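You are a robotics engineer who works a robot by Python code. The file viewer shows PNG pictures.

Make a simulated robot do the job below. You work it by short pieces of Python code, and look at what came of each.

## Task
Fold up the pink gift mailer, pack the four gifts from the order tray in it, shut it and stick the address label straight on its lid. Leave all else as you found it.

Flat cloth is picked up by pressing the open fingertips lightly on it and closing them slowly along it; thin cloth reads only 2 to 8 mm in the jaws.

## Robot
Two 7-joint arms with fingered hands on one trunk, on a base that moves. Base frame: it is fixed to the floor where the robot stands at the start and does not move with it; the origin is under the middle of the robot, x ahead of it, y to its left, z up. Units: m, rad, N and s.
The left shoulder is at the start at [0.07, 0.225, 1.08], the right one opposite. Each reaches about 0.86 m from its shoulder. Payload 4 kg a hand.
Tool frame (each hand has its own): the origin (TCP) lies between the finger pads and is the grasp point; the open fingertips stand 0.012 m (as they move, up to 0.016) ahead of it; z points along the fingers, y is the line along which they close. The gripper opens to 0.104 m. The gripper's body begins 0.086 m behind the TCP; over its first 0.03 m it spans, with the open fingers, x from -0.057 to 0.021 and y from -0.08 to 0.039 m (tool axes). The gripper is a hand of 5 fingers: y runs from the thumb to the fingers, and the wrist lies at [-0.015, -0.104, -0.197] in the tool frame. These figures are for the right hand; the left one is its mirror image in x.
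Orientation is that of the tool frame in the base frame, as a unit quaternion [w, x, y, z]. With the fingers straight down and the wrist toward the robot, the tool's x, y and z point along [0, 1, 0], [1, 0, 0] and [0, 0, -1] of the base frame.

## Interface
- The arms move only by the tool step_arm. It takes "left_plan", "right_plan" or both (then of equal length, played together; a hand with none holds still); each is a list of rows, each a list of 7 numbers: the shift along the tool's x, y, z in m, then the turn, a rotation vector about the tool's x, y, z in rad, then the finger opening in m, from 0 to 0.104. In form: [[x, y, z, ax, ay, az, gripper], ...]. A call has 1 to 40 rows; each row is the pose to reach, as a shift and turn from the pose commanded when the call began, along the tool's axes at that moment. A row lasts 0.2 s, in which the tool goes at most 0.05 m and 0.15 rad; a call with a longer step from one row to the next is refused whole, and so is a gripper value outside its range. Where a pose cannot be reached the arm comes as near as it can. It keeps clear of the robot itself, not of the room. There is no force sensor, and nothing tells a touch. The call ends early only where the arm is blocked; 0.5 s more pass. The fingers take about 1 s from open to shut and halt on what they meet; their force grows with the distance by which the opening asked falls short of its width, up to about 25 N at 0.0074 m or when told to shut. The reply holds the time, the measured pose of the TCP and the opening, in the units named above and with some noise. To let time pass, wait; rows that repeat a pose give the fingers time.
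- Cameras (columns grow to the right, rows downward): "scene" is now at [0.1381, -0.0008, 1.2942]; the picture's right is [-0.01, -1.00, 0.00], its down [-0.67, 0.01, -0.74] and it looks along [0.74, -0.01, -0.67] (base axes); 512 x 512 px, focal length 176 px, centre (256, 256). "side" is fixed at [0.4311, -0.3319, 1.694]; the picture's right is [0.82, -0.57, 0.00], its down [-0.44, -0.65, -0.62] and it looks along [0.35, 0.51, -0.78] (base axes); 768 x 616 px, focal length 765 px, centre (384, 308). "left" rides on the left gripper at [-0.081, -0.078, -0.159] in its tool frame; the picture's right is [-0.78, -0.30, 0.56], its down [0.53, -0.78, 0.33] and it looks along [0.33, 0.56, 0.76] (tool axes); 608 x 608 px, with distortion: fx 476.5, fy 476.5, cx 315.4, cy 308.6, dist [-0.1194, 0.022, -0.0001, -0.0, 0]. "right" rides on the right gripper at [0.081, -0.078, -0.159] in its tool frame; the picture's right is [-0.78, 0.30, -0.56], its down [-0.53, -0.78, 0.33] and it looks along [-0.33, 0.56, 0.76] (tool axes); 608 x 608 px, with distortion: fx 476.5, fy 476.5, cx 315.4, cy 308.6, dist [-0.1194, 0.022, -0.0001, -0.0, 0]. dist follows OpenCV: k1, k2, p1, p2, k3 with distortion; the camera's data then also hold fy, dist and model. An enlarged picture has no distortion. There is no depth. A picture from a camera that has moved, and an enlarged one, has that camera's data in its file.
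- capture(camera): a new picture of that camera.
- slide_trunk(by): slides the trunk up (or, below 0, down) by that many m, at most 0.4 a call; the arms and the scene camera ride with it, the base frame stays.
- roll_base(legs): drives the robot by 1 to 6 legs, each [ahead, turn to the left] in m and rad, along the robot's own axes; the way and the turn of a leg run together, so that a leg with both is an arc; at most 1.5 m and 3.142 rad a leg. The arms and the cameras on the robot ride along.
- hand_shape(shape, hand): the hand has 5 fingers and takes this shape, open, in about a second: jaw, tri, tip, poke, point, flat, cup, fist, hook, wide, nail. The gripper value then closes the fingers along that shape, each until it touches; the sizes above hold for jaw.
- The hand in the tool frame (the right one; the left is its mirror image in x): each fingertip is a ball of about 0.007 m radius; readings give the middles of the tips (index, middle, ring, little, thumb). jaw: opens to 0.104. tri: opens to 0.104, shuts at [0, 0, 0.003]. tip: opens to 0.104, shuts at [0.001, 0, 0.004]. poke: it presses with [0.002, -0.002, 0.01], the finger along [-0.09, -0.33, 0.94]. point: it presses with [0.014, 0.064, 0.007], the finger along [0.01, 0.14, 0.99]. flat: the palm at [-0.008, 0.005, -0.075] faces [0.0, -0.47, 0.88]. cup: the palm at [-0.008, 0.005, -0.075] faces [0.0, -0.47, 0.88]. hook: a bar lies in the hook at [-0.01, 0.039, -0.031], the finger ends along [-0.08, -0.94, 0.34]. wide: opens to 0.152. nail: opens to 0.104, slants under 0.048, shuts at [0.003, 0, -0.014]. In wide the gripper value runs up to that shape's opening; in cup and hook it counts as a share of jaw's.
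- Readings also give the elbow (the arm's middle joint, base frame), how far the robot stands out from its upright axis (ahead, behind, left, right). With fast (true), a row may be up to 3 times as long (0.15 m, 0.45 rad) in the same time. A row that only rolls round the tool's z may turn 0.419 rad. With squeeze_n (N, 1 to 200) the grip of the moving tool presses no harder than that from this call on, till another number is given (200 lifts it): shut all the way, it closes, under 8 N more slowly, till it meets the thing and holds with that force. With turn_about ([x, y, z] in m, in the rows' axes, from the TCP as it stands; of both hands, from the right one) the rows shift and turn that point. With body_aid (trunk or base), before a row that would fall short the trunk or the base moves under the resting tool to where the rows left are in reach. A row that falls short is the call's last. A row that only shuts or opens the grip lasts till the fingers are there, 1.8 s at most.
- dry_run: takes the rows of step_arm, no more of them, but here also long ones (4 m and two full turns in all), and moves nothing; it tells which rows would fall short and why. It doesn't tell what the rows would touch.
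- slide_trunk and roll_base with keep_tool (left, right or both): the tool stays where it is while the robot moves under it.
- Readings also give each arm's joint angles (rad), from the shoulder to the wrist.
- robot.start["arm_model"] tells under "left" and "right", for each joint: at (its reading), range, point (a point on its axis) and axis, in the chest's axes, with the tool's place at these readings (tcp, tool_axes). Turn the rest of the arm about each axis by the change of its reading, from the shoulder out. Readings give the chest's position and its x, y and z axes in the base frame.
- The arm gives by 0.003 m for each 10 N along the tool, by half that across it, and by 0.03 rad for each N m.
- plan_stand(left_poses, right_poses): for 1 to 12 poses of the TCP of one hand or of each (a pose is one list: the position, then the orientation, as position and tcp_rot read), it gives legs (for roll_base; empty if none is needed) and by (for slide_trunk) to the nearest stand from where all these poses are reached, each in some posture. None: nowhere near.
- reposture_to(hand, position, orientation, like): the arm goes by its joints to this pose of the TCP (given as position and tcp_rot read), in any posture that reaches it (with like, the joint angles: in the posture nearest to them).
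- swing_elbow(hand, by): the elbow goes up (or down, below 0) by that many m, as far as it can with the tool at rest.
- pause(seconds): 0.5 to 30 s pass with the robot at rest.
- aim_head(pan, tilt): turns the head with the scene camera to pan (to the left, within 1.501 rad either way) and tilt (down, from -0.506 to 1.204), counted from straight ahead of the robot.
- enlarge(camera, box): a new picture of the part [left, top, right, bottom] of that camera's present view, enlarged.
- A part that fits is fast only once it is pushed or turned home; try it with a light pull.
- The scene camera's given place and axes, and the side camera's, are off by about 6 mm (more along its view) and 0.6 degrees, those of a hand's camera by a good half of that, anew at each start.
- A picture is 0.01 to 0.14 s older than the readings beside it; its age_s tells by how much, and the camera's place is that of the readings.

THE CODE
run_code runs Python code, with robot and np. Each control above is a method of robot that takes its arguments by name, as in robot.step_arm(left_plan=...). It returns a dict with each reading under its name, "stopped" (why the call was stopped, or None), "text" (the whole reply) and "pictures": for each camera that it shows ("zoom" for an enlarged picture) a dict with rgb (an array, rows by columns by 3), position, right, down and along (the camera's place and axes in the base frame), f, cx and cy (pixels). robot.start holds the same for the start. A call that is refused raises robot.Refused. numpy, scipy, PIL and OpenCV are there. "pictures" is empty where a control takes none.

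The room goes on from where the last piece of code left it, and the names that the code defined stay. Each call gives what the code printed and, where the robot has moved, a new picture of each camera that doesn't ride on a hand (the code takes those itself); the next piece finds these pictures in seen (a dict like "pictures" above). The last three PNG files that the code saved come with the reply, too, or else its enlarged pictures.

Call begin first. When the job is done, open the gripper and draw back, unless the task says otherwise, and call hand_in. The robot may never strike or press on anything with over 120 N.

Request:
begin()

```text
The code runs in /workdir/runs/start0.
clock: 0.0
left_position: [0.5631, 0.2699, 1.0161]
left_tcp_rot: [0.0, 0.707, 0.707, 0.0]
left_finger_gap: 0.1037
left_shape: jaw
left_fingertips: [[-0.0063, 0.0577, 0.0033], [0.0112, 0.0594, 0.0037], [0.0276, 0.0599, -0.0001], [0.0437, 0.0573, -0.0188], [-0.0001, -0.059, 0.0021]]
left_joint angles: [1.063, 0.59, -0.326, 1.854, 0.742, -2.009, 0.471]
left_elbow: [0.3217, 0.4008, 0.9609]
right_position: [0.4781, -0.2042, 0.9998]
right_tcp_rot: [0.0, 0.707, 0.708, 0.0]
right_finger_gap: 0.1036
right_shape: jaw
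right_fingertips: [[0.0059, 0.0584, 0.0024], [-0.0108, 0.0594, 0.0043], [-0.0283, 0.0589, 0.0003], [-0.0425, 0.057, -0.0197], [-0.0001, -0.0596, 0.0016]]
right_joint angles: [1.148, 0.749, -0.604, 2.201, 1.007, -2.011, 0.951]
right_elbow: [0.305, -0.4431, 0.992]
trunk travel left (down, up): [-0.575, 0.365]
robot x, y, heading: [-0.0033, 0.0025, -0.0]
stands out: [0.641, 0.27, 0.48, 0.519]
chest position: [-0.0003, -0.0003, 1.0802]
chest axes: [[1.0, 0.0, -0.0002], [0.0, 1.0, 0.0], [0.0002, 0.0, 1.0]]
head pan, tilt: [-0.009, 0.735]
at 0 s; pictures: scene, side
```

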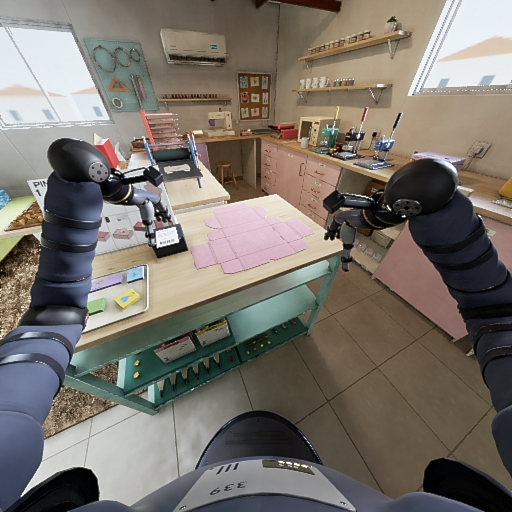

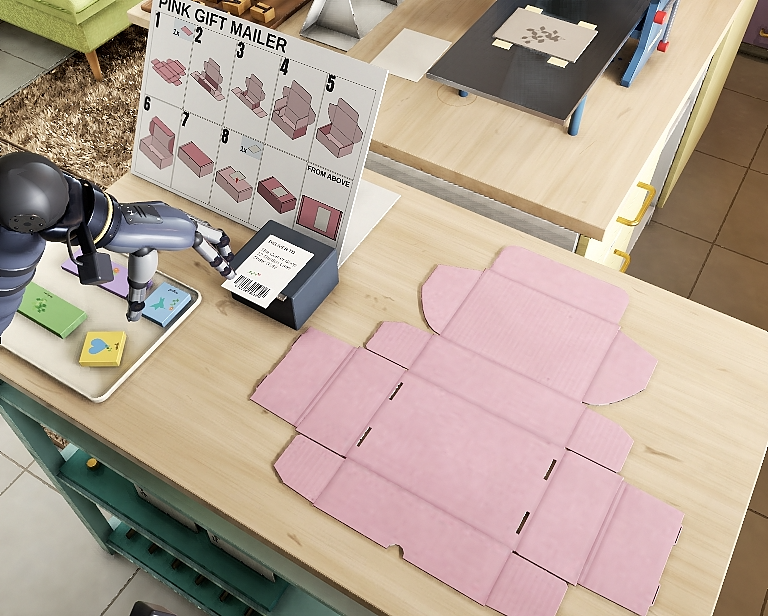

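```python
from PIL import Image
import json
def sv(p,name,scale=1):
    im=Image.fromarray(np.asarray(p['rgb']).astype(np.uint8))
    if scale!=1: im=im.resize((int(im.width*scale),int(im.height*scale)),Image.LANCZOS)
    im.save(name)
r=robot.enlarge(camera='side',box=[130,0,400,270]); sv(r['pictures']['zoom'],'a.png'); print(r['text'])
r=robot.enlarge(camera='side',box=[135,10,265,140]); sv(r['pictures']['zoom'],'b.png')
r=robot.enlarge(camera='side',box=[255,50,385,180]); sv(r['pictures']['zoom'],'c.png')
print({k:v for k,v in robot.start.items() if k not in('pictures','text')})
```

```text
2.28 times; it has an f, cx and cy of its own
{'stopped': None, 'clock': 0.0, 'left_position': [0.5631, 0.2699, 1.0161], 'left_tcp_rot': [0.0, 0.707, 0.707, 0.0], 'left_finger_gap': 0.1037, 'left_shape': 'jaw', 'left_fingertips': [[-0.0063, 0.0577, 0.0033], [0.0112, 0.0594, 0.0037], [0.0276, 0.0599, -0.0001], [0.0437, 0.0573, -0.0188], [-0.0001, -0.059, 0.0021]], 'left_joint angles': [1.063, 0.59, -0.326, 1.854, 0.742, -2.009, 0.471], 'left_elbow': [0.3217, 0.4008, 0.9609], 'right_position': [0.4781, -0.2042, 0.9998], 'right_tcp_rot': [0.0, 0.707, 0.708, 0.0], 'right_finger_gap': 0.1036, 'right_shape': 'jaw', 'right_fingertips': [[0.0059, 0.0584, 0.0024], [-0.0108, 0.0594, 0.0043], [-0.0283, 0.0589, 0.0003], [-0.0425, 0.057, -0.0197], [-0.0001, -0.0596, 0.0016]], 'right_joint angles': [1.148, 0.749, -0.604, 2.201, 1.007, -2.011, 0.951], 'right_elbow': [0.305, -0.4431, 0.992], 'trunk travel left (down, up)': [-0.575, 0.365], 'robot x, y, heading': [-0.0033, 0.0025, -0.0], 'stands out': [0.641, 0.27, 0.48, 0.519], 'chest position': [-0.0003, -0.0003, 1.0802], 'chest axes': [[1.0, 0.0, -0.0002], [0.0, 1.0, 0.0], [0.0002, 0.0, 1.0]], 'head pan, tilt': [-0.009, 0.735], 'arm_model': {'left':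 {'at': [1.06273, 0.58992, -0.32585, 1.85337, 0.74142, -2.00905, 0.47054], 'range': [[-1.15192, 2.96706], [-0.40143, 2.56563], [-2.56563, 2.56563], [0.03491, 2.51327], [-2.86234, 2.86234], [-2.00713, 2.00713], [-3.00197, 3.00197]], 'point': [[0.0698, 0.155, 0.0001], [0.0698, 0.225, 0.0001], [0.1417, 0.2801, -0.0399], [0.3218, 0.4032, -0.1185], [0.3778, 0.3717, -0.0403], [0.4599, 0.2852, 0.1335], [0.4929, 0.2852, 0.0896]], 'axis': [[0.0, -1.0, 0.0], [0.4863, 0.0, 0.8738], [-0.7261, -0.5563, 0.4041], [0.3048, -0.7873, -0.536], [-0.3894, 0.4105, -0.8245], [-0.3621, -0.8913, -0.2728], [-0.6016, 0.0, 0.7988]], 'slides': [False, False, False, False, False, False, False], 'tcp': [0.5642, 0.2702, -0.0638], 'tool_axes': [[-0.0001, 1.0, 0.0], [1.0, 0.0001, -0.0003], [-0.0003, 0.0, -1.0]]}, 'right': {'at': [1.14878, 0.74927, -0.60336, 2.20034, 1.00688, -2.0101, 0.95138], 'range': [[-1.15192, 2.96706], [-0.40143, 2.56563], [-2.56563, 2.56563], [0.03491, 2.51327], [-2.86234, 2.86234], [-2.00713, 2.00713], [-3.00197, 3.00197]], 'point': [[0.0698, -0.155, 0.0001], [0.0698, -0.225, 0.0001], [0.1359, -0.2924, -0.0296], [0.304, -0.4415, -0.087], [0.3392, -0.3745, -0.0198], [0.3738, -0.2192, 0.1185], [0.4069, -0.2192, 0.0745]], 'axis': [[0.0, -1.0, 0.0], [-0.4094, 0.0, -0.9124], [0.668, -0.6812, -0.2997], [-0.2794, -0.6029, 0.7473], [0.1642, 0.7369, 0.6558], [0.6501, -0.5808, 0.4899], [0.6016, -0.0002, -0.7988]], 'slides': [False, False, False, False, False, False, False], 'tcp': [0.4782, -0.2042, -0.0788], 'tool_axes': [[0.0003, 1.0, 0.0], [1.0, -0.0003, -0.0002], [-0.0002, 0.0, -1.0]]}}}
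at 0 s; pictures: a.png, b.png, c.png
```

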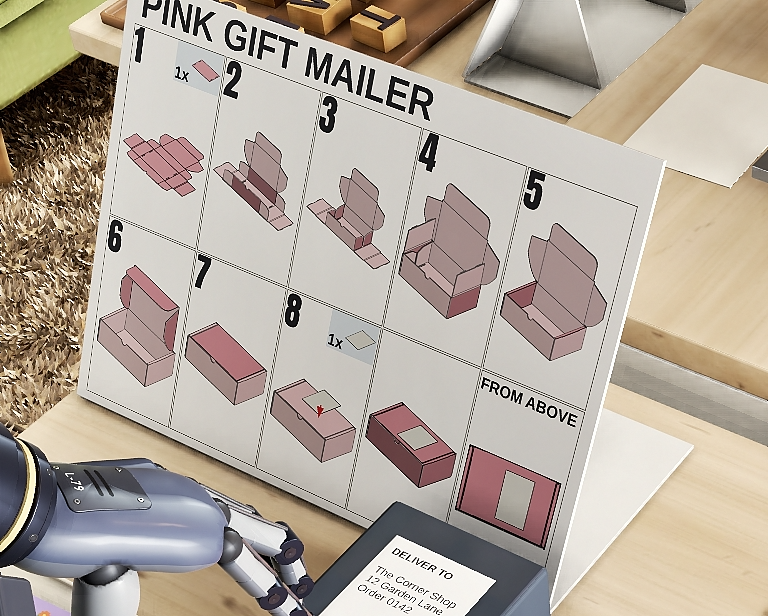

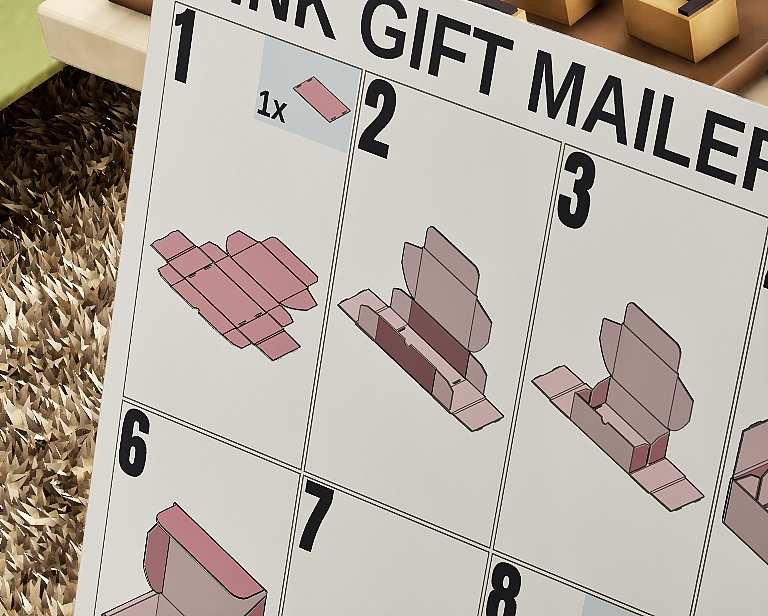

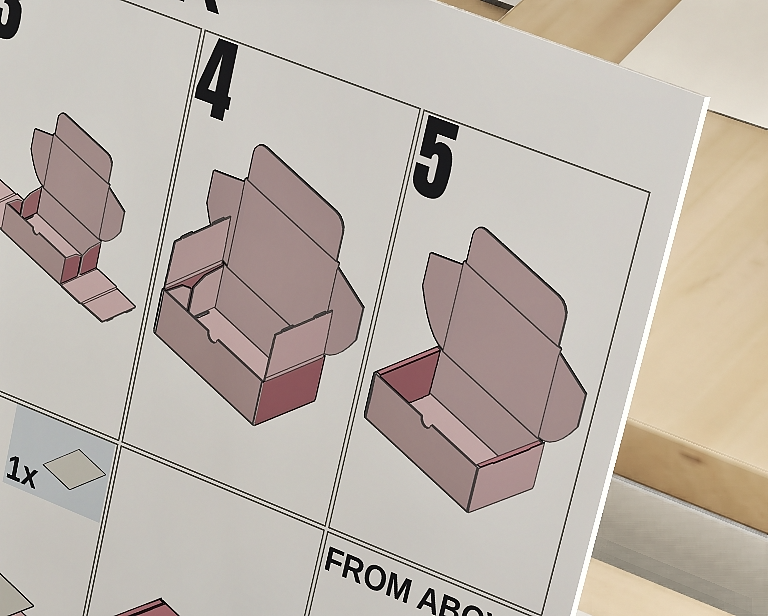

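```python
r=robot.enlarge(camera='side',box=[130,90,260,220]); sv(r['pictures']['zoom'],'a.png')
r=robot.enlarge(camera='side',box=[230,130,360,260]); sv(r['pictures']['zoom'],'b.png')
r=robot.enlarge(camera='side',box=[230,220,720,616]); sv(r['pictures']['zoom'],'c.png')
for k,p in robot.start['pictures'].items(): print(k,{a:b for a,b in p.items() if a!='rgb'})
```

```text
scene {'position': array([ 1.3810e-01, -8.0000e-04,  1.2942e+00]), 'right': array([-0.0096, -1.    ,  0.    ]), 'down': array([-0.6707,  0.0064, -0.7417]), 'along': array([ 0.7416, -0.0071, -0.6708]), 'f': 175.9, 'cx': 256.0, 'cy': 256.0, 'age_s': 0.032}
right {'position': array([ 0.4007, -0.1238,  1.1607]), 'right': array([ 0.2955, -0.7768,  0.5561]), 'down': array([-0.7778, -0.5336, -0.3321]), 'along': array([ 0.5546, -0.3344, -0.7619]), 'f': 476.5, 'cx': 315.4, 'cy': 308.6, 'fy': 476.5, 'dist': array([-1.194e-01,  2.200e-02, -1.000e-04, -0.000e+00,  0.000e+00]), 'model': 'radial', 'age_s': 0.044}
left {'position': array([0.4863, 0.1891, 1.174 ]), 'right': array([-0.2973, -0.7749, -0.5578]), 'down': array([-0.7766,  0.5361, -0.3308]), 'along': array([ 0.5554,  0.3348, -0.7612]), 'f': 476.5, 'cx': 315.4, 'cy': 308.6, 'fy': 476.5, 'dist': array([-1.194e-01,  2.200e-02, -1.000e-04, -0.000e+00,  0.000e+00]), 'model': 'radial', 'age_s': 0.044}
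side {'position': array([ 0.4311, -0.3319,  1.694 ]), 'right': array([ 0.8239, -0.5667,  0.    ]), 'down': array([-0.4437, -0.6452, -0.622 ]), 'along': array([ 0.3525,  0.5125, -0.783 ]), 'f': 764.8, 'cx': 384.0, 'cy': 308.0, 'age_s': 0.017}
at 0 s; pictures: a.png, b.png, c.png
```

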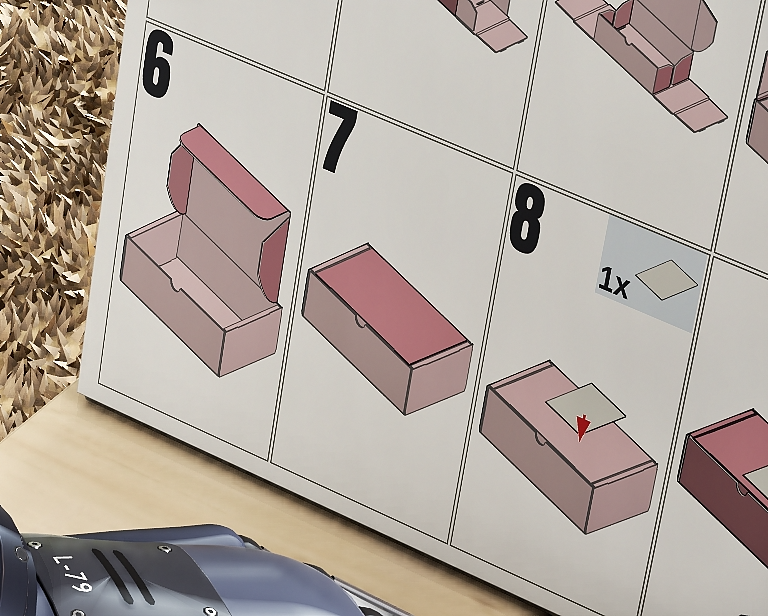

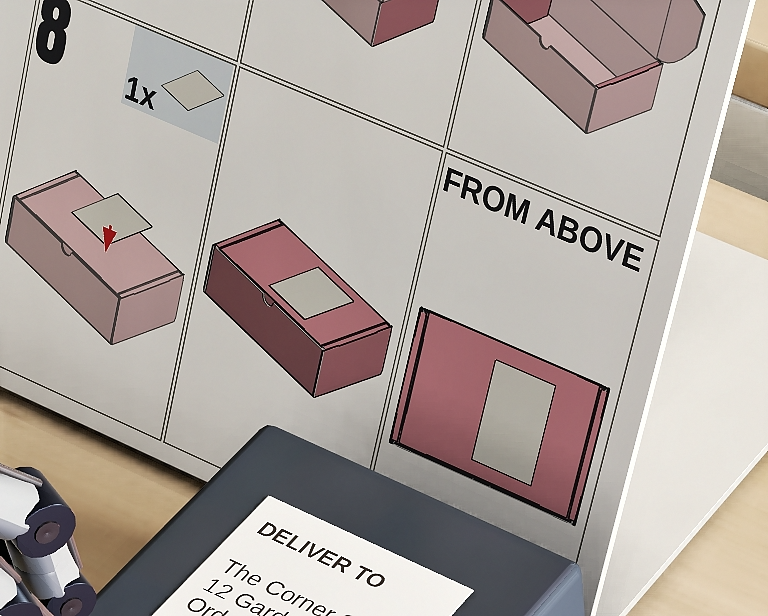

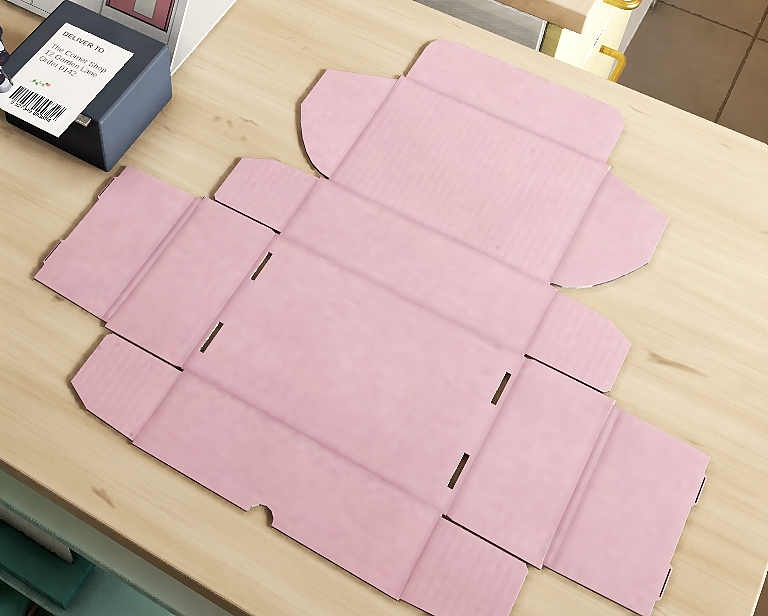

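```python
import time
pl=robot.capture(camera='left')['pictures']['left']; sv(pl,'a.png')
pr=robot.capture(camera='right')['pictures']['right']; sv(pr,'b.png')
r=robot.enlarge(camera='scene',box=[70,160,350,360]); sv(r['pictures']['zoom'],'c.png'); pz=r['pictures']['zoom']
print({a:b for a,b in pz.items() if a!='rgb'}, pz['rgb'].shape)
```

```text
{'position': array([ 1.3810e-01, -8.0000e-04,  1.2942e+00]), 'right': array([-0.0096, -1.    ,  0.    ]), 'down': array([-0.6707,  0.0064, -0.7417]), 'along': array([ 0.7416, -0.0071, -0.6708]), 'f': 321.6, 'cx': 340.1, 'cy': 248.7, 'age_s': 0.032} (512, 512, 3)
at 0 s; pictures: a.png, b.png, c.png
```

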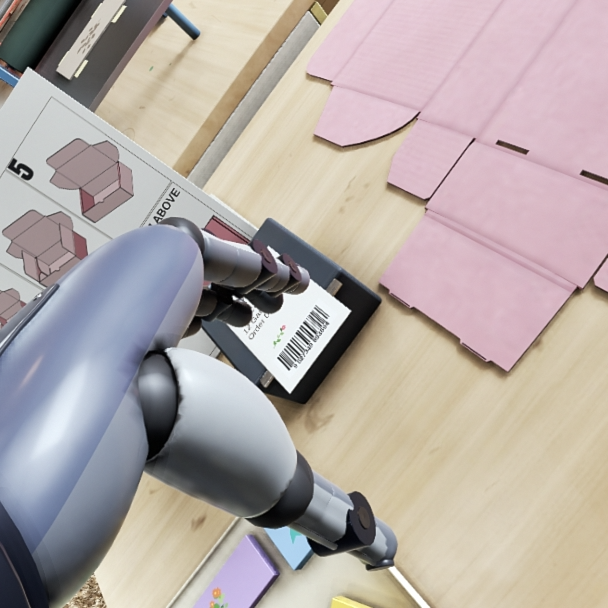

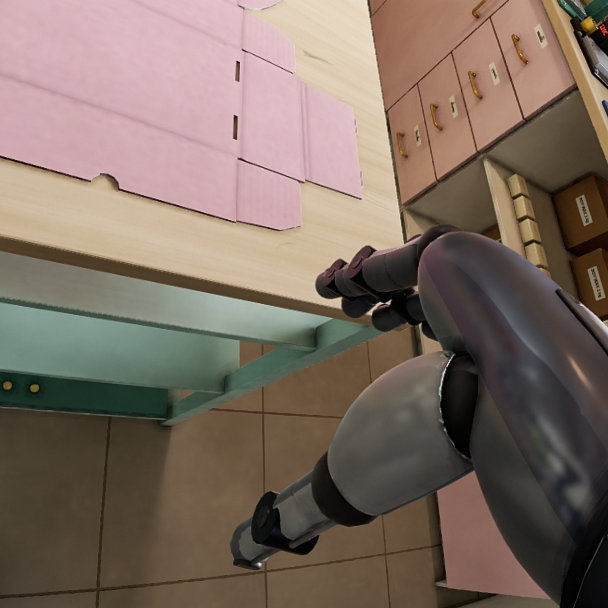

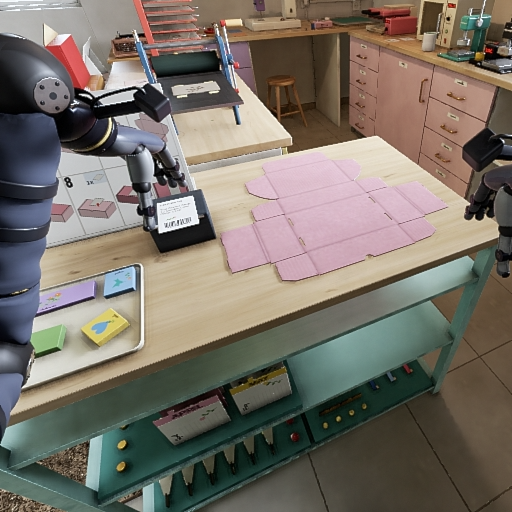

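```python
import cv2
from scipy.spatial.transform import Rotation as Rot
from scipy.optimize import least_squares
np.set_printoptions(precision=4,suppress=True,linewidth=150)
def camR(p): return np.array([p['right'],p['down'],p['along']],float).T
def Kof(p): return np.array([[p['f'],0,p['cx']],[0,p.get('fy',p['f']),p['cy']],[0,0,1.]])
def Dof(p): return np.array(p['dist'],float) if p.get('dist') is not None else np.zeros(5)
def ray(p,uv):
    n=cv2.undistortPointsIter(np.array([[uv]],float),Kof(p),Dof(p),None,None,(3,50,1e-9))[0,0] if hasattr(cv2,'undistortPointsIter') else cv2.undistortPoints(np.array([[uv]],float),Kof(p),Dof(p))[0,0]
    d=camR(p)@np.array([n[0],n[1],1.]); return np.array(p['position'],float),d/np.linalg.norm(d)
def onz(p,uv,z):
    o,d=ray(p,uv); return o+d*(z-o[2])/d[2]
def proj(p,X):
    X=np.atleast_2d(np.array(X,float)); c=(X-p['position'])@camR(p)
    uv,_=cv2.projectPoints(c,np.zeros(3),np.zeros(3),Kof(p),Dof(p)); return uv[:,0]
def tri(obs):
    A=np.zeros((3,3));b=np.zeros(3)
    rs=[ray(p,uv) for p,uv in obs]
    for o,d in rs:
        M=np.eye(3)-np.outer(d,d);A+=M;b+=M@o
    X=np.linalg.solve(A,b)
    return X,[round(float(np.linalg.norm(np.cross(X-o,d))),4) for o,d in rs]
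ps=robot.enlarge(camera='side',box=[230,220,720,616])['pictures']['zoom']
print(tri([(ps,(34,277)),(pl,(508,372))]))
print(tri([(ps,(126,166)),(pl,(380,284))]))
print(tri([(ps,(326,69)),(pl,(313,134))]))
print(tri([(ps,(710,455)),(pr,(353,108))]))
print(tri([(ps,(443,515)),(pr,(238,158))]))
print(tri([(ps,(527,355)),(pr,(242,50))]))
print(tri([(ps,(34,277)),(pz,(232,274))]))
print(tri([(ps,(710,455)),(pz,(417,181))]))
```

```text
(array([0.5946, 0.2182, 0.8176]), [0.004, 0.004])
(array([0.7183, 0.2724, 0.8255]), [0.0038, 0.0038])
(array([0.9373, 0.2608, 0.8313]), [0.0043, 0.0043])
(array([ 0.9457, -0.2237,  0.8181]), [0.0, 0.0])
(array([ 0.7443, -0.1413,  0.8197]), [0.0018, 0.0018])
(array([ 0.889 , -0.0779,  0.8177]), [0.0013, 0.0013])
(array([0.5903, 0.2151, 0.8183]), [0.0008, 0.0008])
(array([ 0.9405, -0.2255,  0.8258]), [0.001, 0.001])
at 0 s; pictures: 011_zoom.png
```

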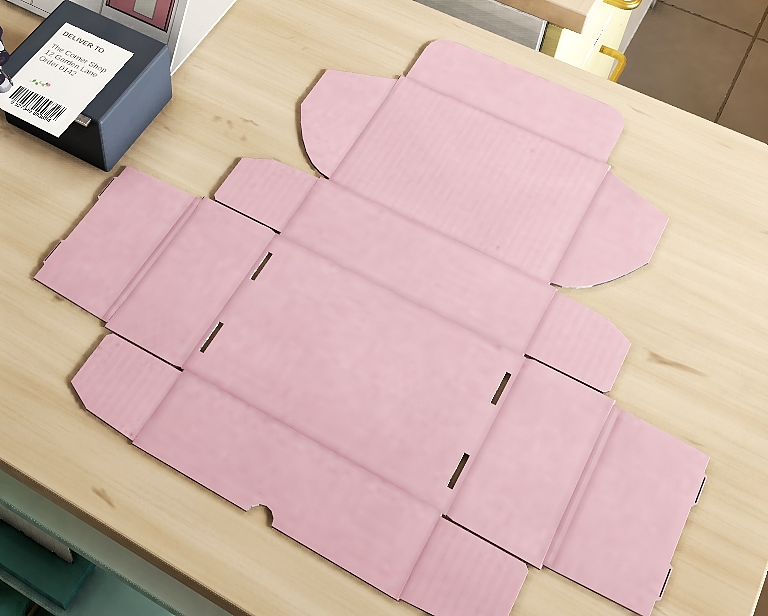

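```python
ZT=0.82
pS=robot.capture(camera='side')['pictures']['side']
pts={'FL':(182,370),'FR':(443,515),'BR':(527,355),'BL':(279,234),'frontwallL':(133,442),'frontwallR':(400,599),'backtopL':(320,178),'backtopR':(557,291),'lidL':(401,77),'lidR':(610,168),'sideLend1':(34,277),'sideLend2':(126,166),'sideRend':(710,455)}
P={k:onz(ps,v,ZT) for k,v in pts.items()}
for k,v in P.items(): print(k,v)
d=P['FL']-P['FR']; print(np.linalg.norm(d),np.degrees(np.arctan2(d[1],d[0]))-90)
d=P['BL']-P['BR']; print(np.linalg.norm(d),np.degrees(np.arctan2(d[1],d[0]))-90)
d=P['BL']-P['FL']; print(np.linalg.norm(d),np.degrees(np.arctan2(d[1],d[0])))
d=P['BR']-P['FR']; print(np.linalg.norm(d),np.degrees(np.arctan2(d[1],d[0])))
def topview(p,c,ang,z,ur,vr,res=0.001,grid=0.05):
    # image up = +u (ahead), image left = +v
    eu=np.array([np.cos(ang),np.sin(ang),0]);ev=np.array([-np.sin(ang),np.cos(ang),0])
    us=np.arange(ur[1],ur[0],-res);vs=np.arange(vr[1],vr[0],-res)
    U,V=np.meshgrid(us,vs,indexing='ij')
    X=np.array([c[0],c[1],z])+U[...,None]*eu+V[...,None]*ev
    uv=proj(p,X.reshape(-1,3)).reshape(len(us),len(vs),2).astype(np.float32)-0.5
    im=cv2.remap(np.asarray(p['rgb']).astype(np.uint8),uv[...,0],uv[...,1],cv2.INTER_CUBIC)
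    im=np.ascontiguousarray(im)
    if grid:
        ov=im.copy()
        for u in np.arange(np.ceil(ur[0]/grid)*grid,ur[1],grid):
            y=int(round((ur[1]-u)/res)); cv2.line(ov,(0,y),(im.shape[1],y),(0,0,255),1); cv2.putText(im,'%.2f'%u,(2,y-2),0,0.4,(0,0,160),1);cv2.putText(ov,'%.2f'%u,(2,y-2),0,0.4,(0,0,160),1)
        for v in np.arange(np.ceil(vr[0]/grid)*grid,vr[1],grid):
            x=int(round((vr[1]-v)/res)); cv2.line(ov,(x,0),(x,im.shape[0]),(0,0,255),1); cv2.putText(im,'%.2f'%v,(x+2,12),0,0.4,(0,0,160),1);cv2.putText(ov,'%.2f'%v,(x+2,12),0,0.4,(0,0,160),1)
        im=cv2.addWeighted(im,0.7,ov,0.3,0)
    return im
C=(P['FL']+P['FR']+P['BL']+P['BR'])/4
d=P['FL']-P['FR']+P['BL']-P['BR']; ANG=np.arctan2(d[1],d[0])-np.pi/2
print(C,np.degrees(ANG))
Image.fromarray(topview(pS,C,ANG,ZT,(-0.3,0.5),(-0.45,0.85))).save('a.png')
Image.fromarray(topview(ps,C,ANG,ZT,(-0.22,0.38),(-0.33,0.33),res=0.0006)).save('b.png')
Image.fromarray(topview(pz,C,ANG,ZT,(-0.3,0.5),(-0.45,0.85))).save('c.png')
```

```text
FL [0.6472 0.0688 0.82  ]
FR [ 0.7434 -0.1431  0.82  ]
BR [ 0.8873 -0.0799  0.82  ]
BL [0.7892 0.1319 0.82  ]
frontwallL [0.5822 0.0382 0.82  ]
frontwallR [ 0.6779 -0.1725  0.82  ]
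backtopL [0.8558 0.1605 0.82  ]
backtopR [ 0.9502 -0.0495  0.82  ]
lidL [0.9946 0.2139 0.82  ]
lidR [1.0823 0.0186 0.82  ]
sideLend1 [0.5903 0.215  0.82  ]
sideLend2 [0.7169 0.2727 0.82  ]
sideRend [ 0.9445 -0.224   0.82  ]
0.2326710957084424 24.418800832764518
0.23336815588472867 24.861369893851204
0.15538301615953226 23.940439619689645
0.15719274900573427 23.694396564225535
[ 0.7668 -0.0056  0.82  ] 24.64041634272704
at 0 s; pictures: a.png, b.png, c.png
```

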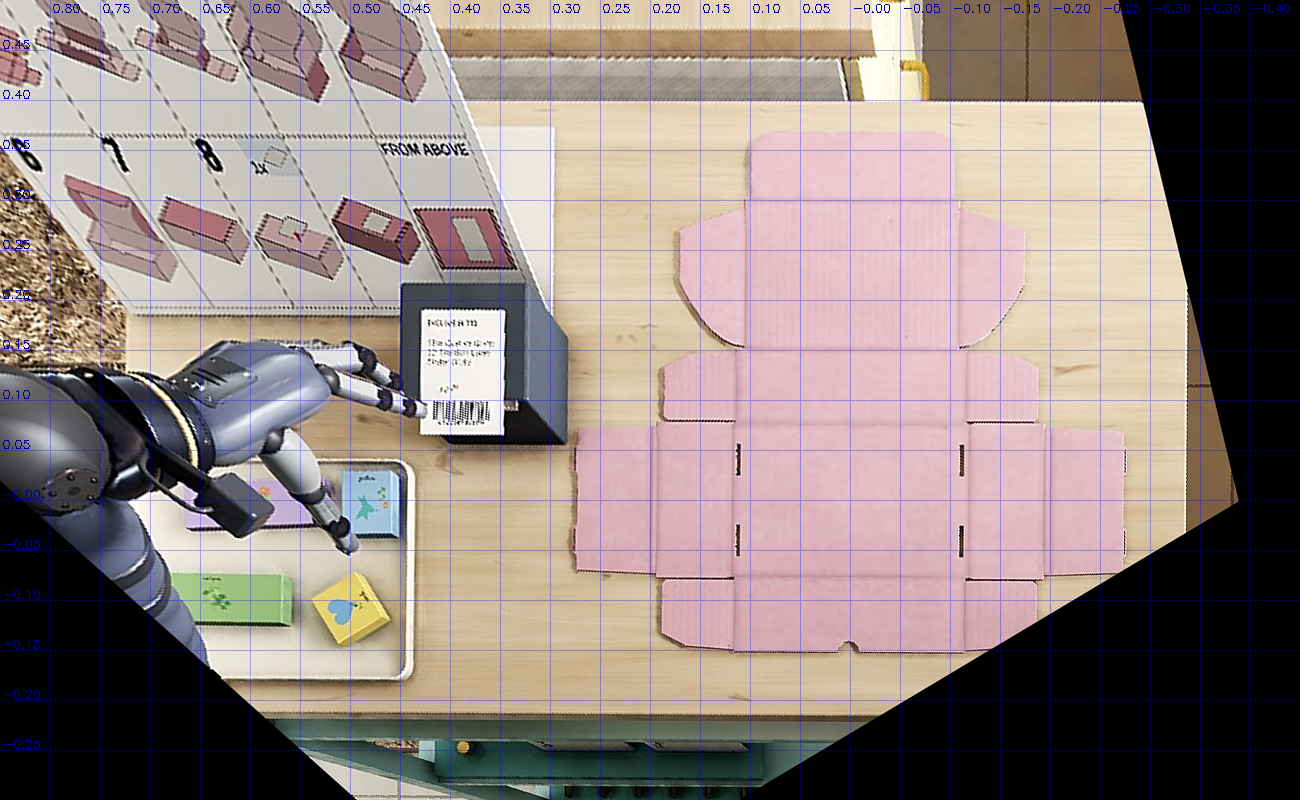

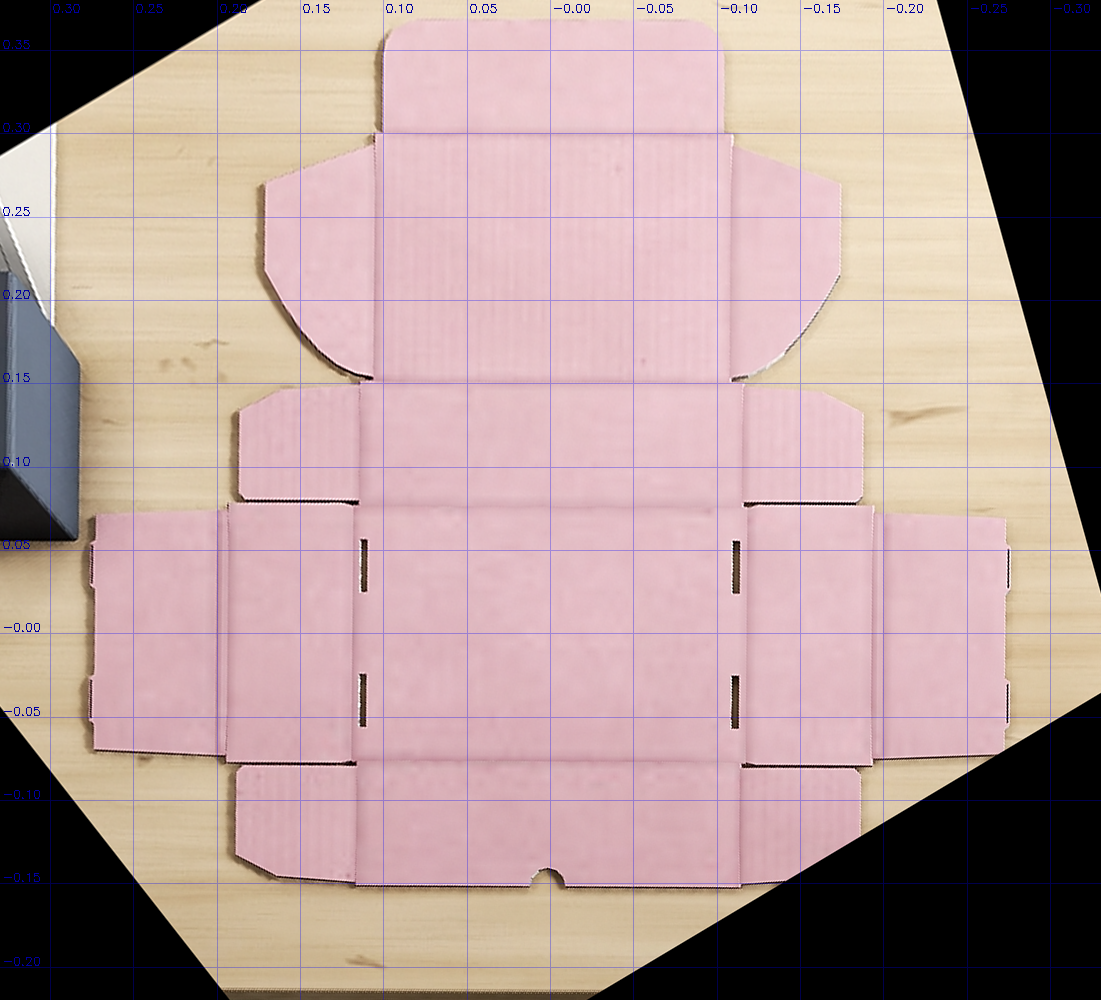

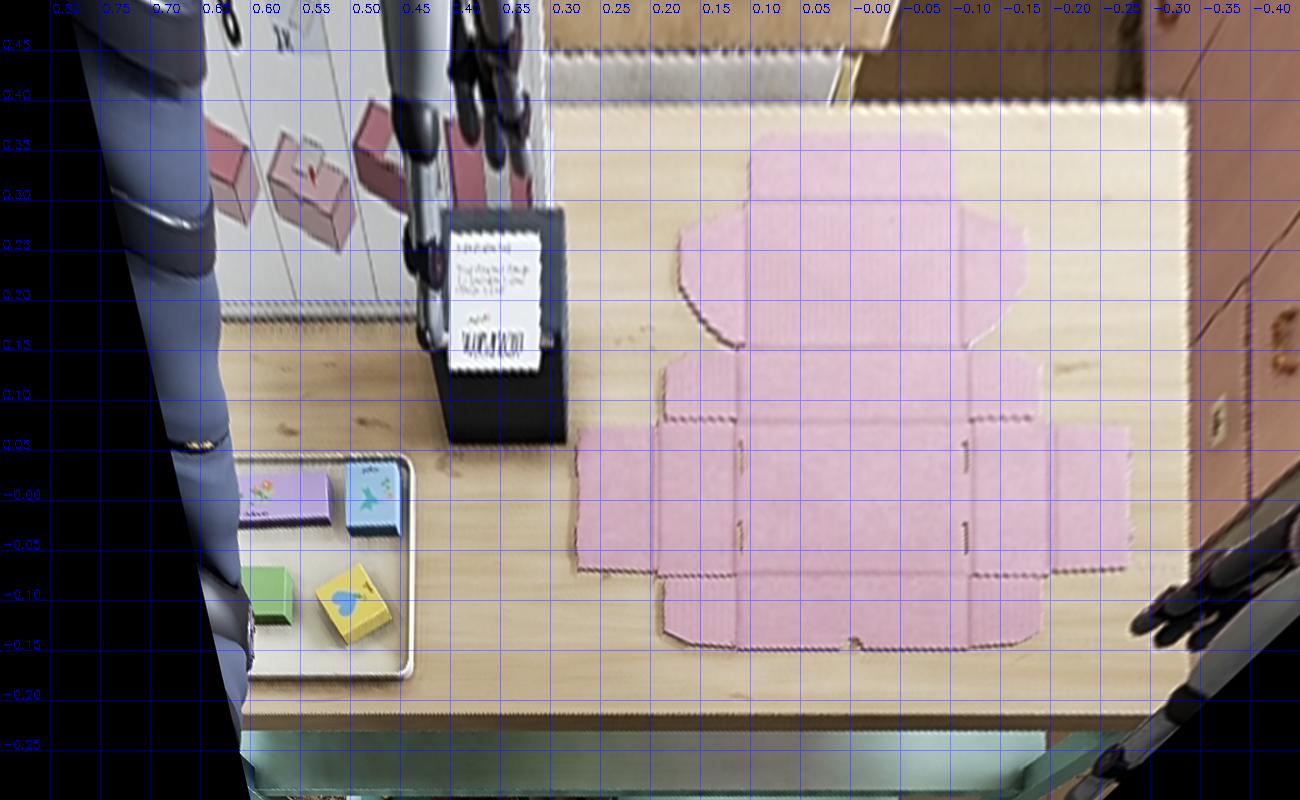

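```python
r=robot.enlarge(camera='side',box=[240,310,380,440]); sv(r['pictures']['zoom'],'a.png')
r=robot.enlarge(camera='right',box=[220,100,380,260]); sv(r['pictures']['zoom'],'b.png')
r=robot.enlarge(camera='left',box=[370,220,570,400]); sv(r['pictures']['zoom'],'c.png')
```

```text
at 0 s; pictures: a.png, b.png, c.png
```

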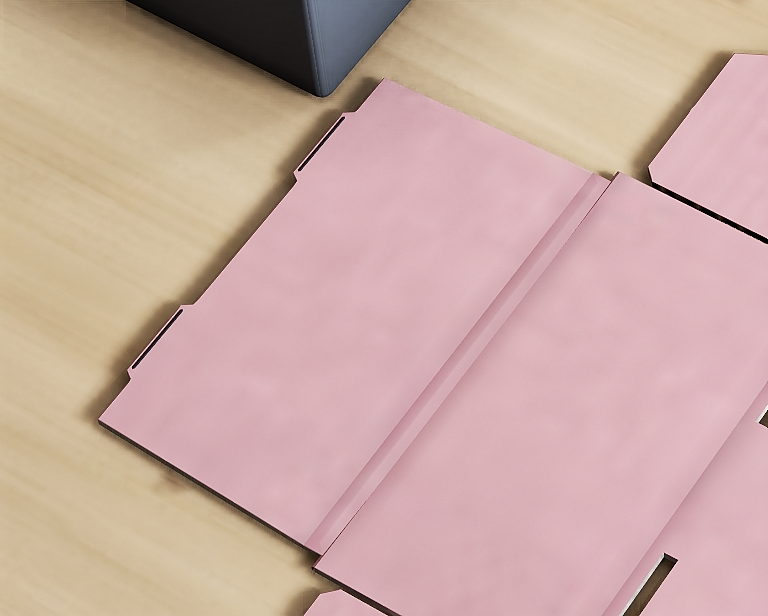

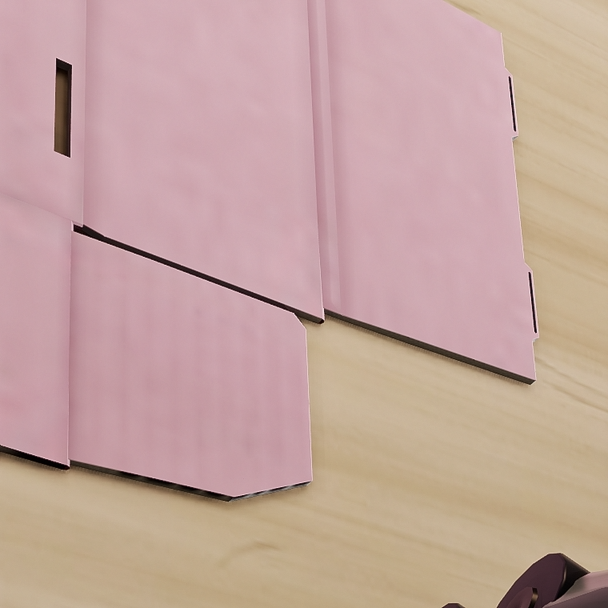

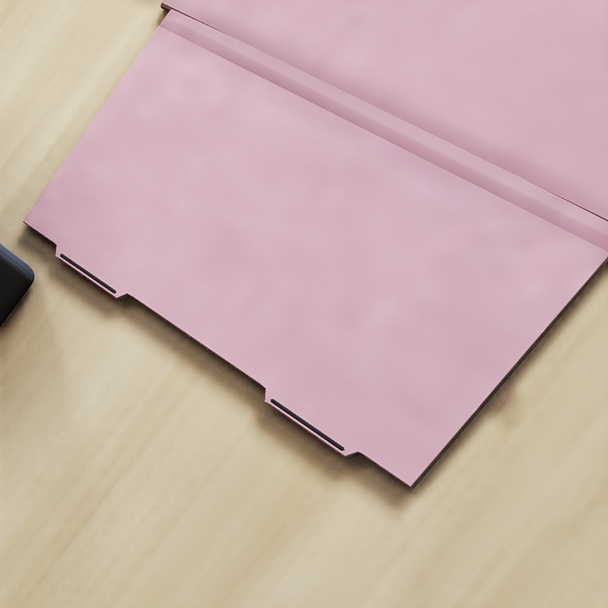

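```python
r=robot.aim_head(pan=-0.9,tilt=0.8); p1=r['pictures']['scene']; sv(p1,'a.png',1.5)
r=robot.aim_head(pan=0,tilt=1.2); p2=r['pictures']['scene']; sv(p2,'b.png',1.5)
print(r['text'])
Image.fromarray(topview(p1,C,ANG,0,(-1.3,0.6),(-1.5,0.8),res=0.0025,grid=0.2)).save('c.png')
```

```text
Traceback (most recent call last):
  File "code7", line 2, in <module>
    r=robot.aim_head(pan=-0.9,tilt=0.8); p1=r['pictures']['scene']; sv(p1,'a.png',1.5)
                                            ~~~~~~~~~~~~~^^^^^^^^^
KeyError: 'scene'
at 2 s; pictures: scene, side
```

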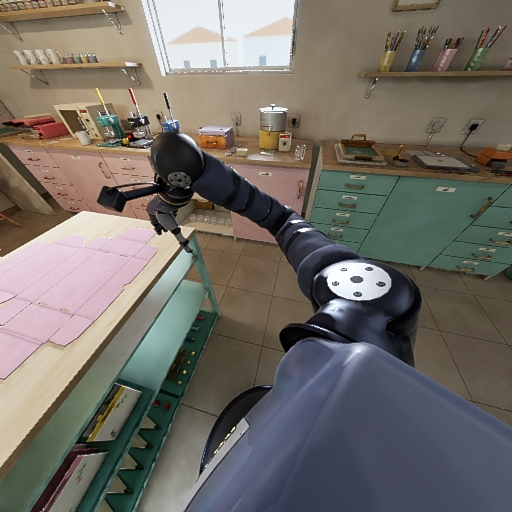

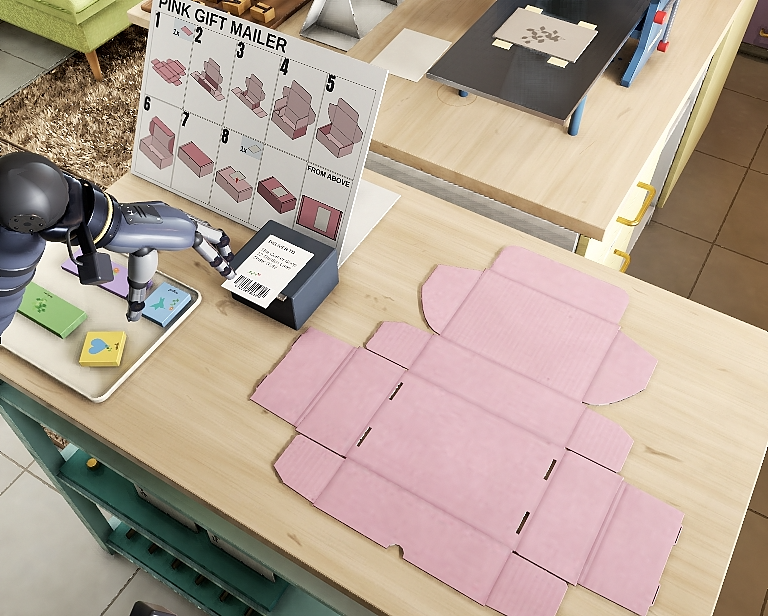

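```python
def cap(c): return robot.capture(camera=c)['pictures'][c]
def zoom(c,box): return robot.enlarge(camera=c,box=[int(round(b)) for b in box])['pictures']['zoom']
p1=cap('scene')
r=robot.aim_head(pan=0,tilt=1.2); p2=cap('scene'); sv(p2,'b.png',1.5)
print(r['text'])
Image.fromarray(topview(p1,C,ANG,0,(-1.3,0.6),(-1.5,0.8),res=0.0025,grid=0.2)).save('c.png')
```

```text
clock: 3.2
left_position: [0.5631, 0.2699, 1.0161]
left_tcp_rot: [0.0, 0.707, 0.707, 0.0]
left_finger_gap: 0.1037
left_shape: jaw
left_fingertips: [[-0.0063, 0.0577, 0.0033], [0.0112, 0.0594, 0.0037], [0.0276, 0.0599, -0.0001], [0.0437, 0.0573, -0.0188], [-0.0001, -0.059, 0.0021]]
left_joint angles: [1.063, 0.59, -0.326, 1.854, 0.742, -2.009, 0.471]
left_elbow: [0.3217, 0.4008, 0.9609]
right_position: [0.4781, -0.2042, 0.9998]
right_tcp_rot: [0.0, 0.707, 0.708, 0.0]
right_finger_gap: 0.1036
right_shape: jaw
right_fingertips: [[0.0059, 0.0584, 0.0024], [-0.0108, 0.0594, 0.0043], [-0.0283, 0.0589, 0.0003], [-0.0425, 0.057, -0.0197], [-0.0001, -0.0596, 0.0016]]
right_joint angles: [1.148, 0.749, -0.604, 2.201, 1.007, -2.011, 0.951]
right_elbow: [0.305, -0.4431, 0.992]
trunk travel left (down, up): [-0.575, 0.365]
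robot x, y, heading: [-0.0033, 0.0025, -0.0]
stands out: [0.641, 0.27, 0.48, 0.519]
chest position: [-0.0003, -0.0003, 1.0802]
chest axes: [[1.0, 0.0, -0.0002], [0.0, 1.0, 0.0], [0.0002, 0.0, 1.0]]
head pan, tilt: [0.0, 1.201]
at 3 s; pictures: scene, side, b.png, c.png
```

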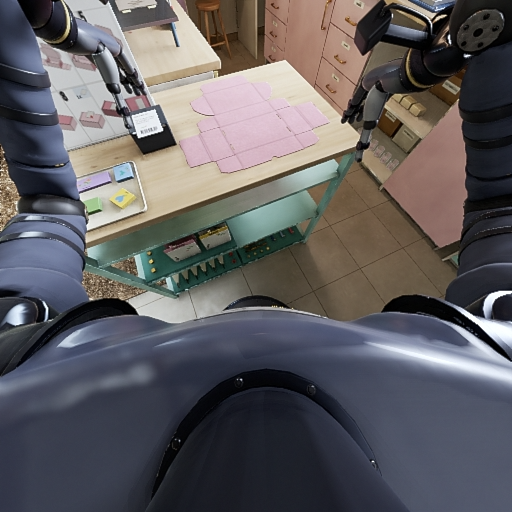

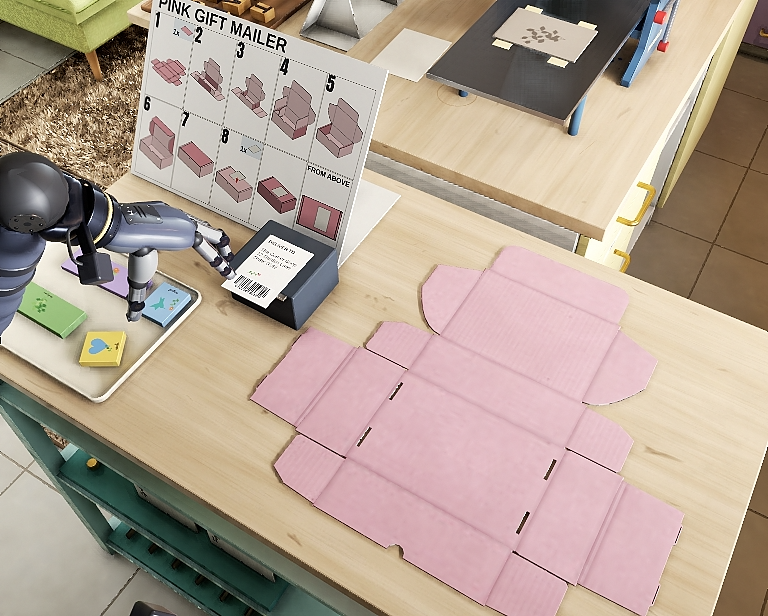

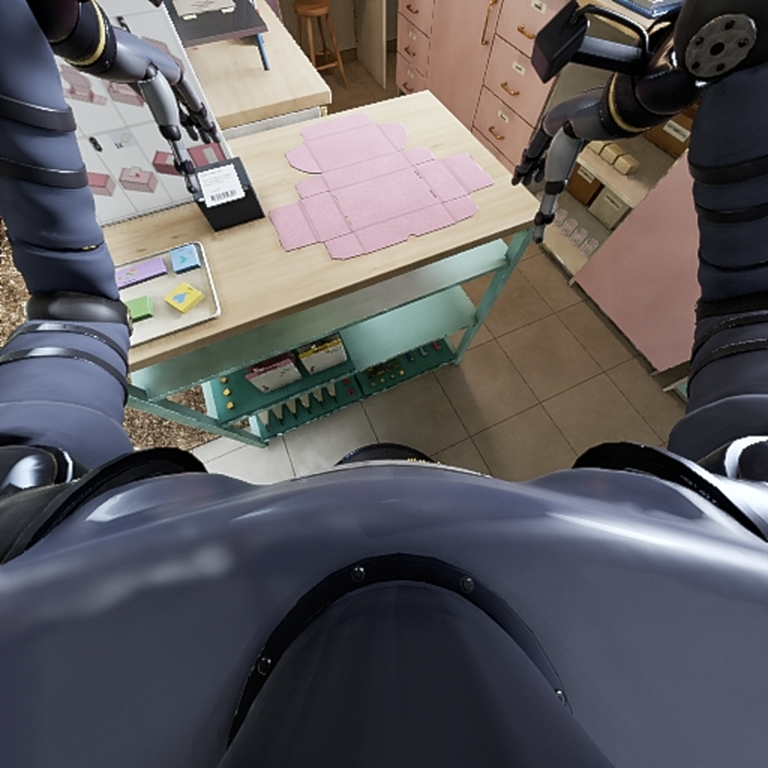

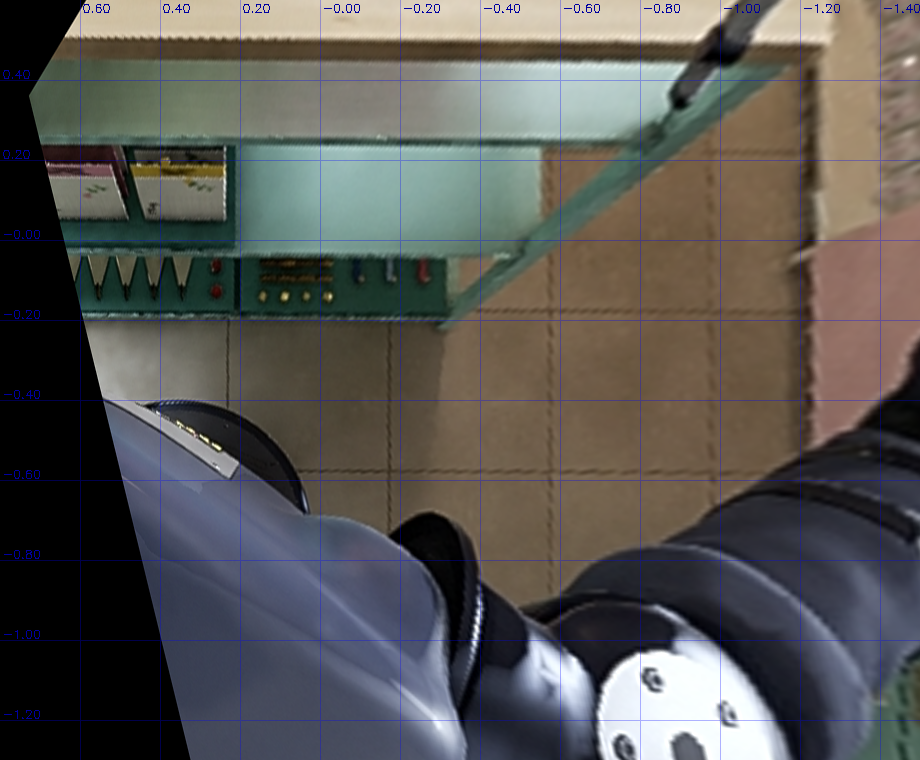

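```python
ANG=np.radians(24.5)
RT=Rot.from_euler('z',ANG).as_matrix()   # table axes in base frame
C=np.array([0.7668,-0.0056,0.82])
def W(p): return C+np.asarray(p,float)@RT.T      # table -> base
def T(p): return (np.asarray(p,float)-C)@RT      # base -> table
S=dict(robot.start)
def upd(r):
    for k,v in r.items():
        if k not in('pictures',): S[k]=v
    if r.get('stopped'): print('STOPPED:',r['stopped'])
    return r
def base_now():
    x,y,h=S['robot x, y, heading']; p=T([x,y,0.82]); return p[0],p[1],h-ANG
def wrap(a): return (a+np.pi)%(2*np.pi)-np.pi
r=upd(robot.slide_trunk(by=0.12))
u,v,h=base_now(); print(u,v,h)
du,dv=-0.57-u,0.0-v
a=np.arctan2(dv,du)
r=upd(robot.roll_base(legs=[[0,wrap(a-h)],[float(np.hypot(du,dv)),0],[0,wrap(-a)]]))
print(r['text']); print(base_now())
upd(robot.aim_head(pan=0,tilt=0.85));
```

```text
-0.6974021594365104 0.32672595246366964 -0.4276056667386107
clock: 12.7
left_position: [0.6419, 0.239, 1.1367]
left_tcp_rot: [0.0, 0.542, 0.84, 0.0]
left_finger_gap: 0.1037
left_shape: jaw
left_fingertips: [[-0.0063, 0.0577, 0.0033], [0.0112, 0.0594, 0.0037], [0.0276, 0.0599, -0.0001], [0.0437, 0.0573, -0.0188], [-0.0001, -0.059, 0.0021]]
left_joint angles: [1.07, 0.586, -0.325, 1.848, 0.74, -2.014, 0.468]
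left_elbow: [0.365, 0.2605, 1.0807]
right_position: [0.7576, -0.2311, 1.121]
right_tcp_rot: [0.0, 0.543, 0.84, 0.0]
right_finger_gap: 0.1036
right_shape: jaw
right_fingertips: [[0.0059, 0.0584, 0.0024], [-0.0108, 0.0594, 0.0043], [-0.0283, 0.0589, 0.0003], [-0.0425, 0.057, -0.0197], [-0.0001, -0.0596, 0.0016]]
right_joint angles: [1.152, 0.749, -0.6, 2.199, 1.011, -2.016, 0.951]
right_elbow: [0.6976, -0.5173, 1.1122]
trunk travel left (down, up): [-0.693, 0.247]
robot x, y, heading: [0.2385, -0.2364, 0.419]
stands out: [0.641, 0.27, 0.479, 0.519]
chest position: [0.2374, -0.241, 1.1974]
chest axes: [[0.9111, 0.4121, -0.0001], [-0.4121, 0.9111, 0.0005], [0.0003, -0.0004, 1.0]]
head pan, tilt: [0.0, 1.201]
(np.float64(-0.5764437398091378), np.float64(0.009063378776984892), np.float64(-0.00860566673861074))
at 14 s; pictures: scene, side
```

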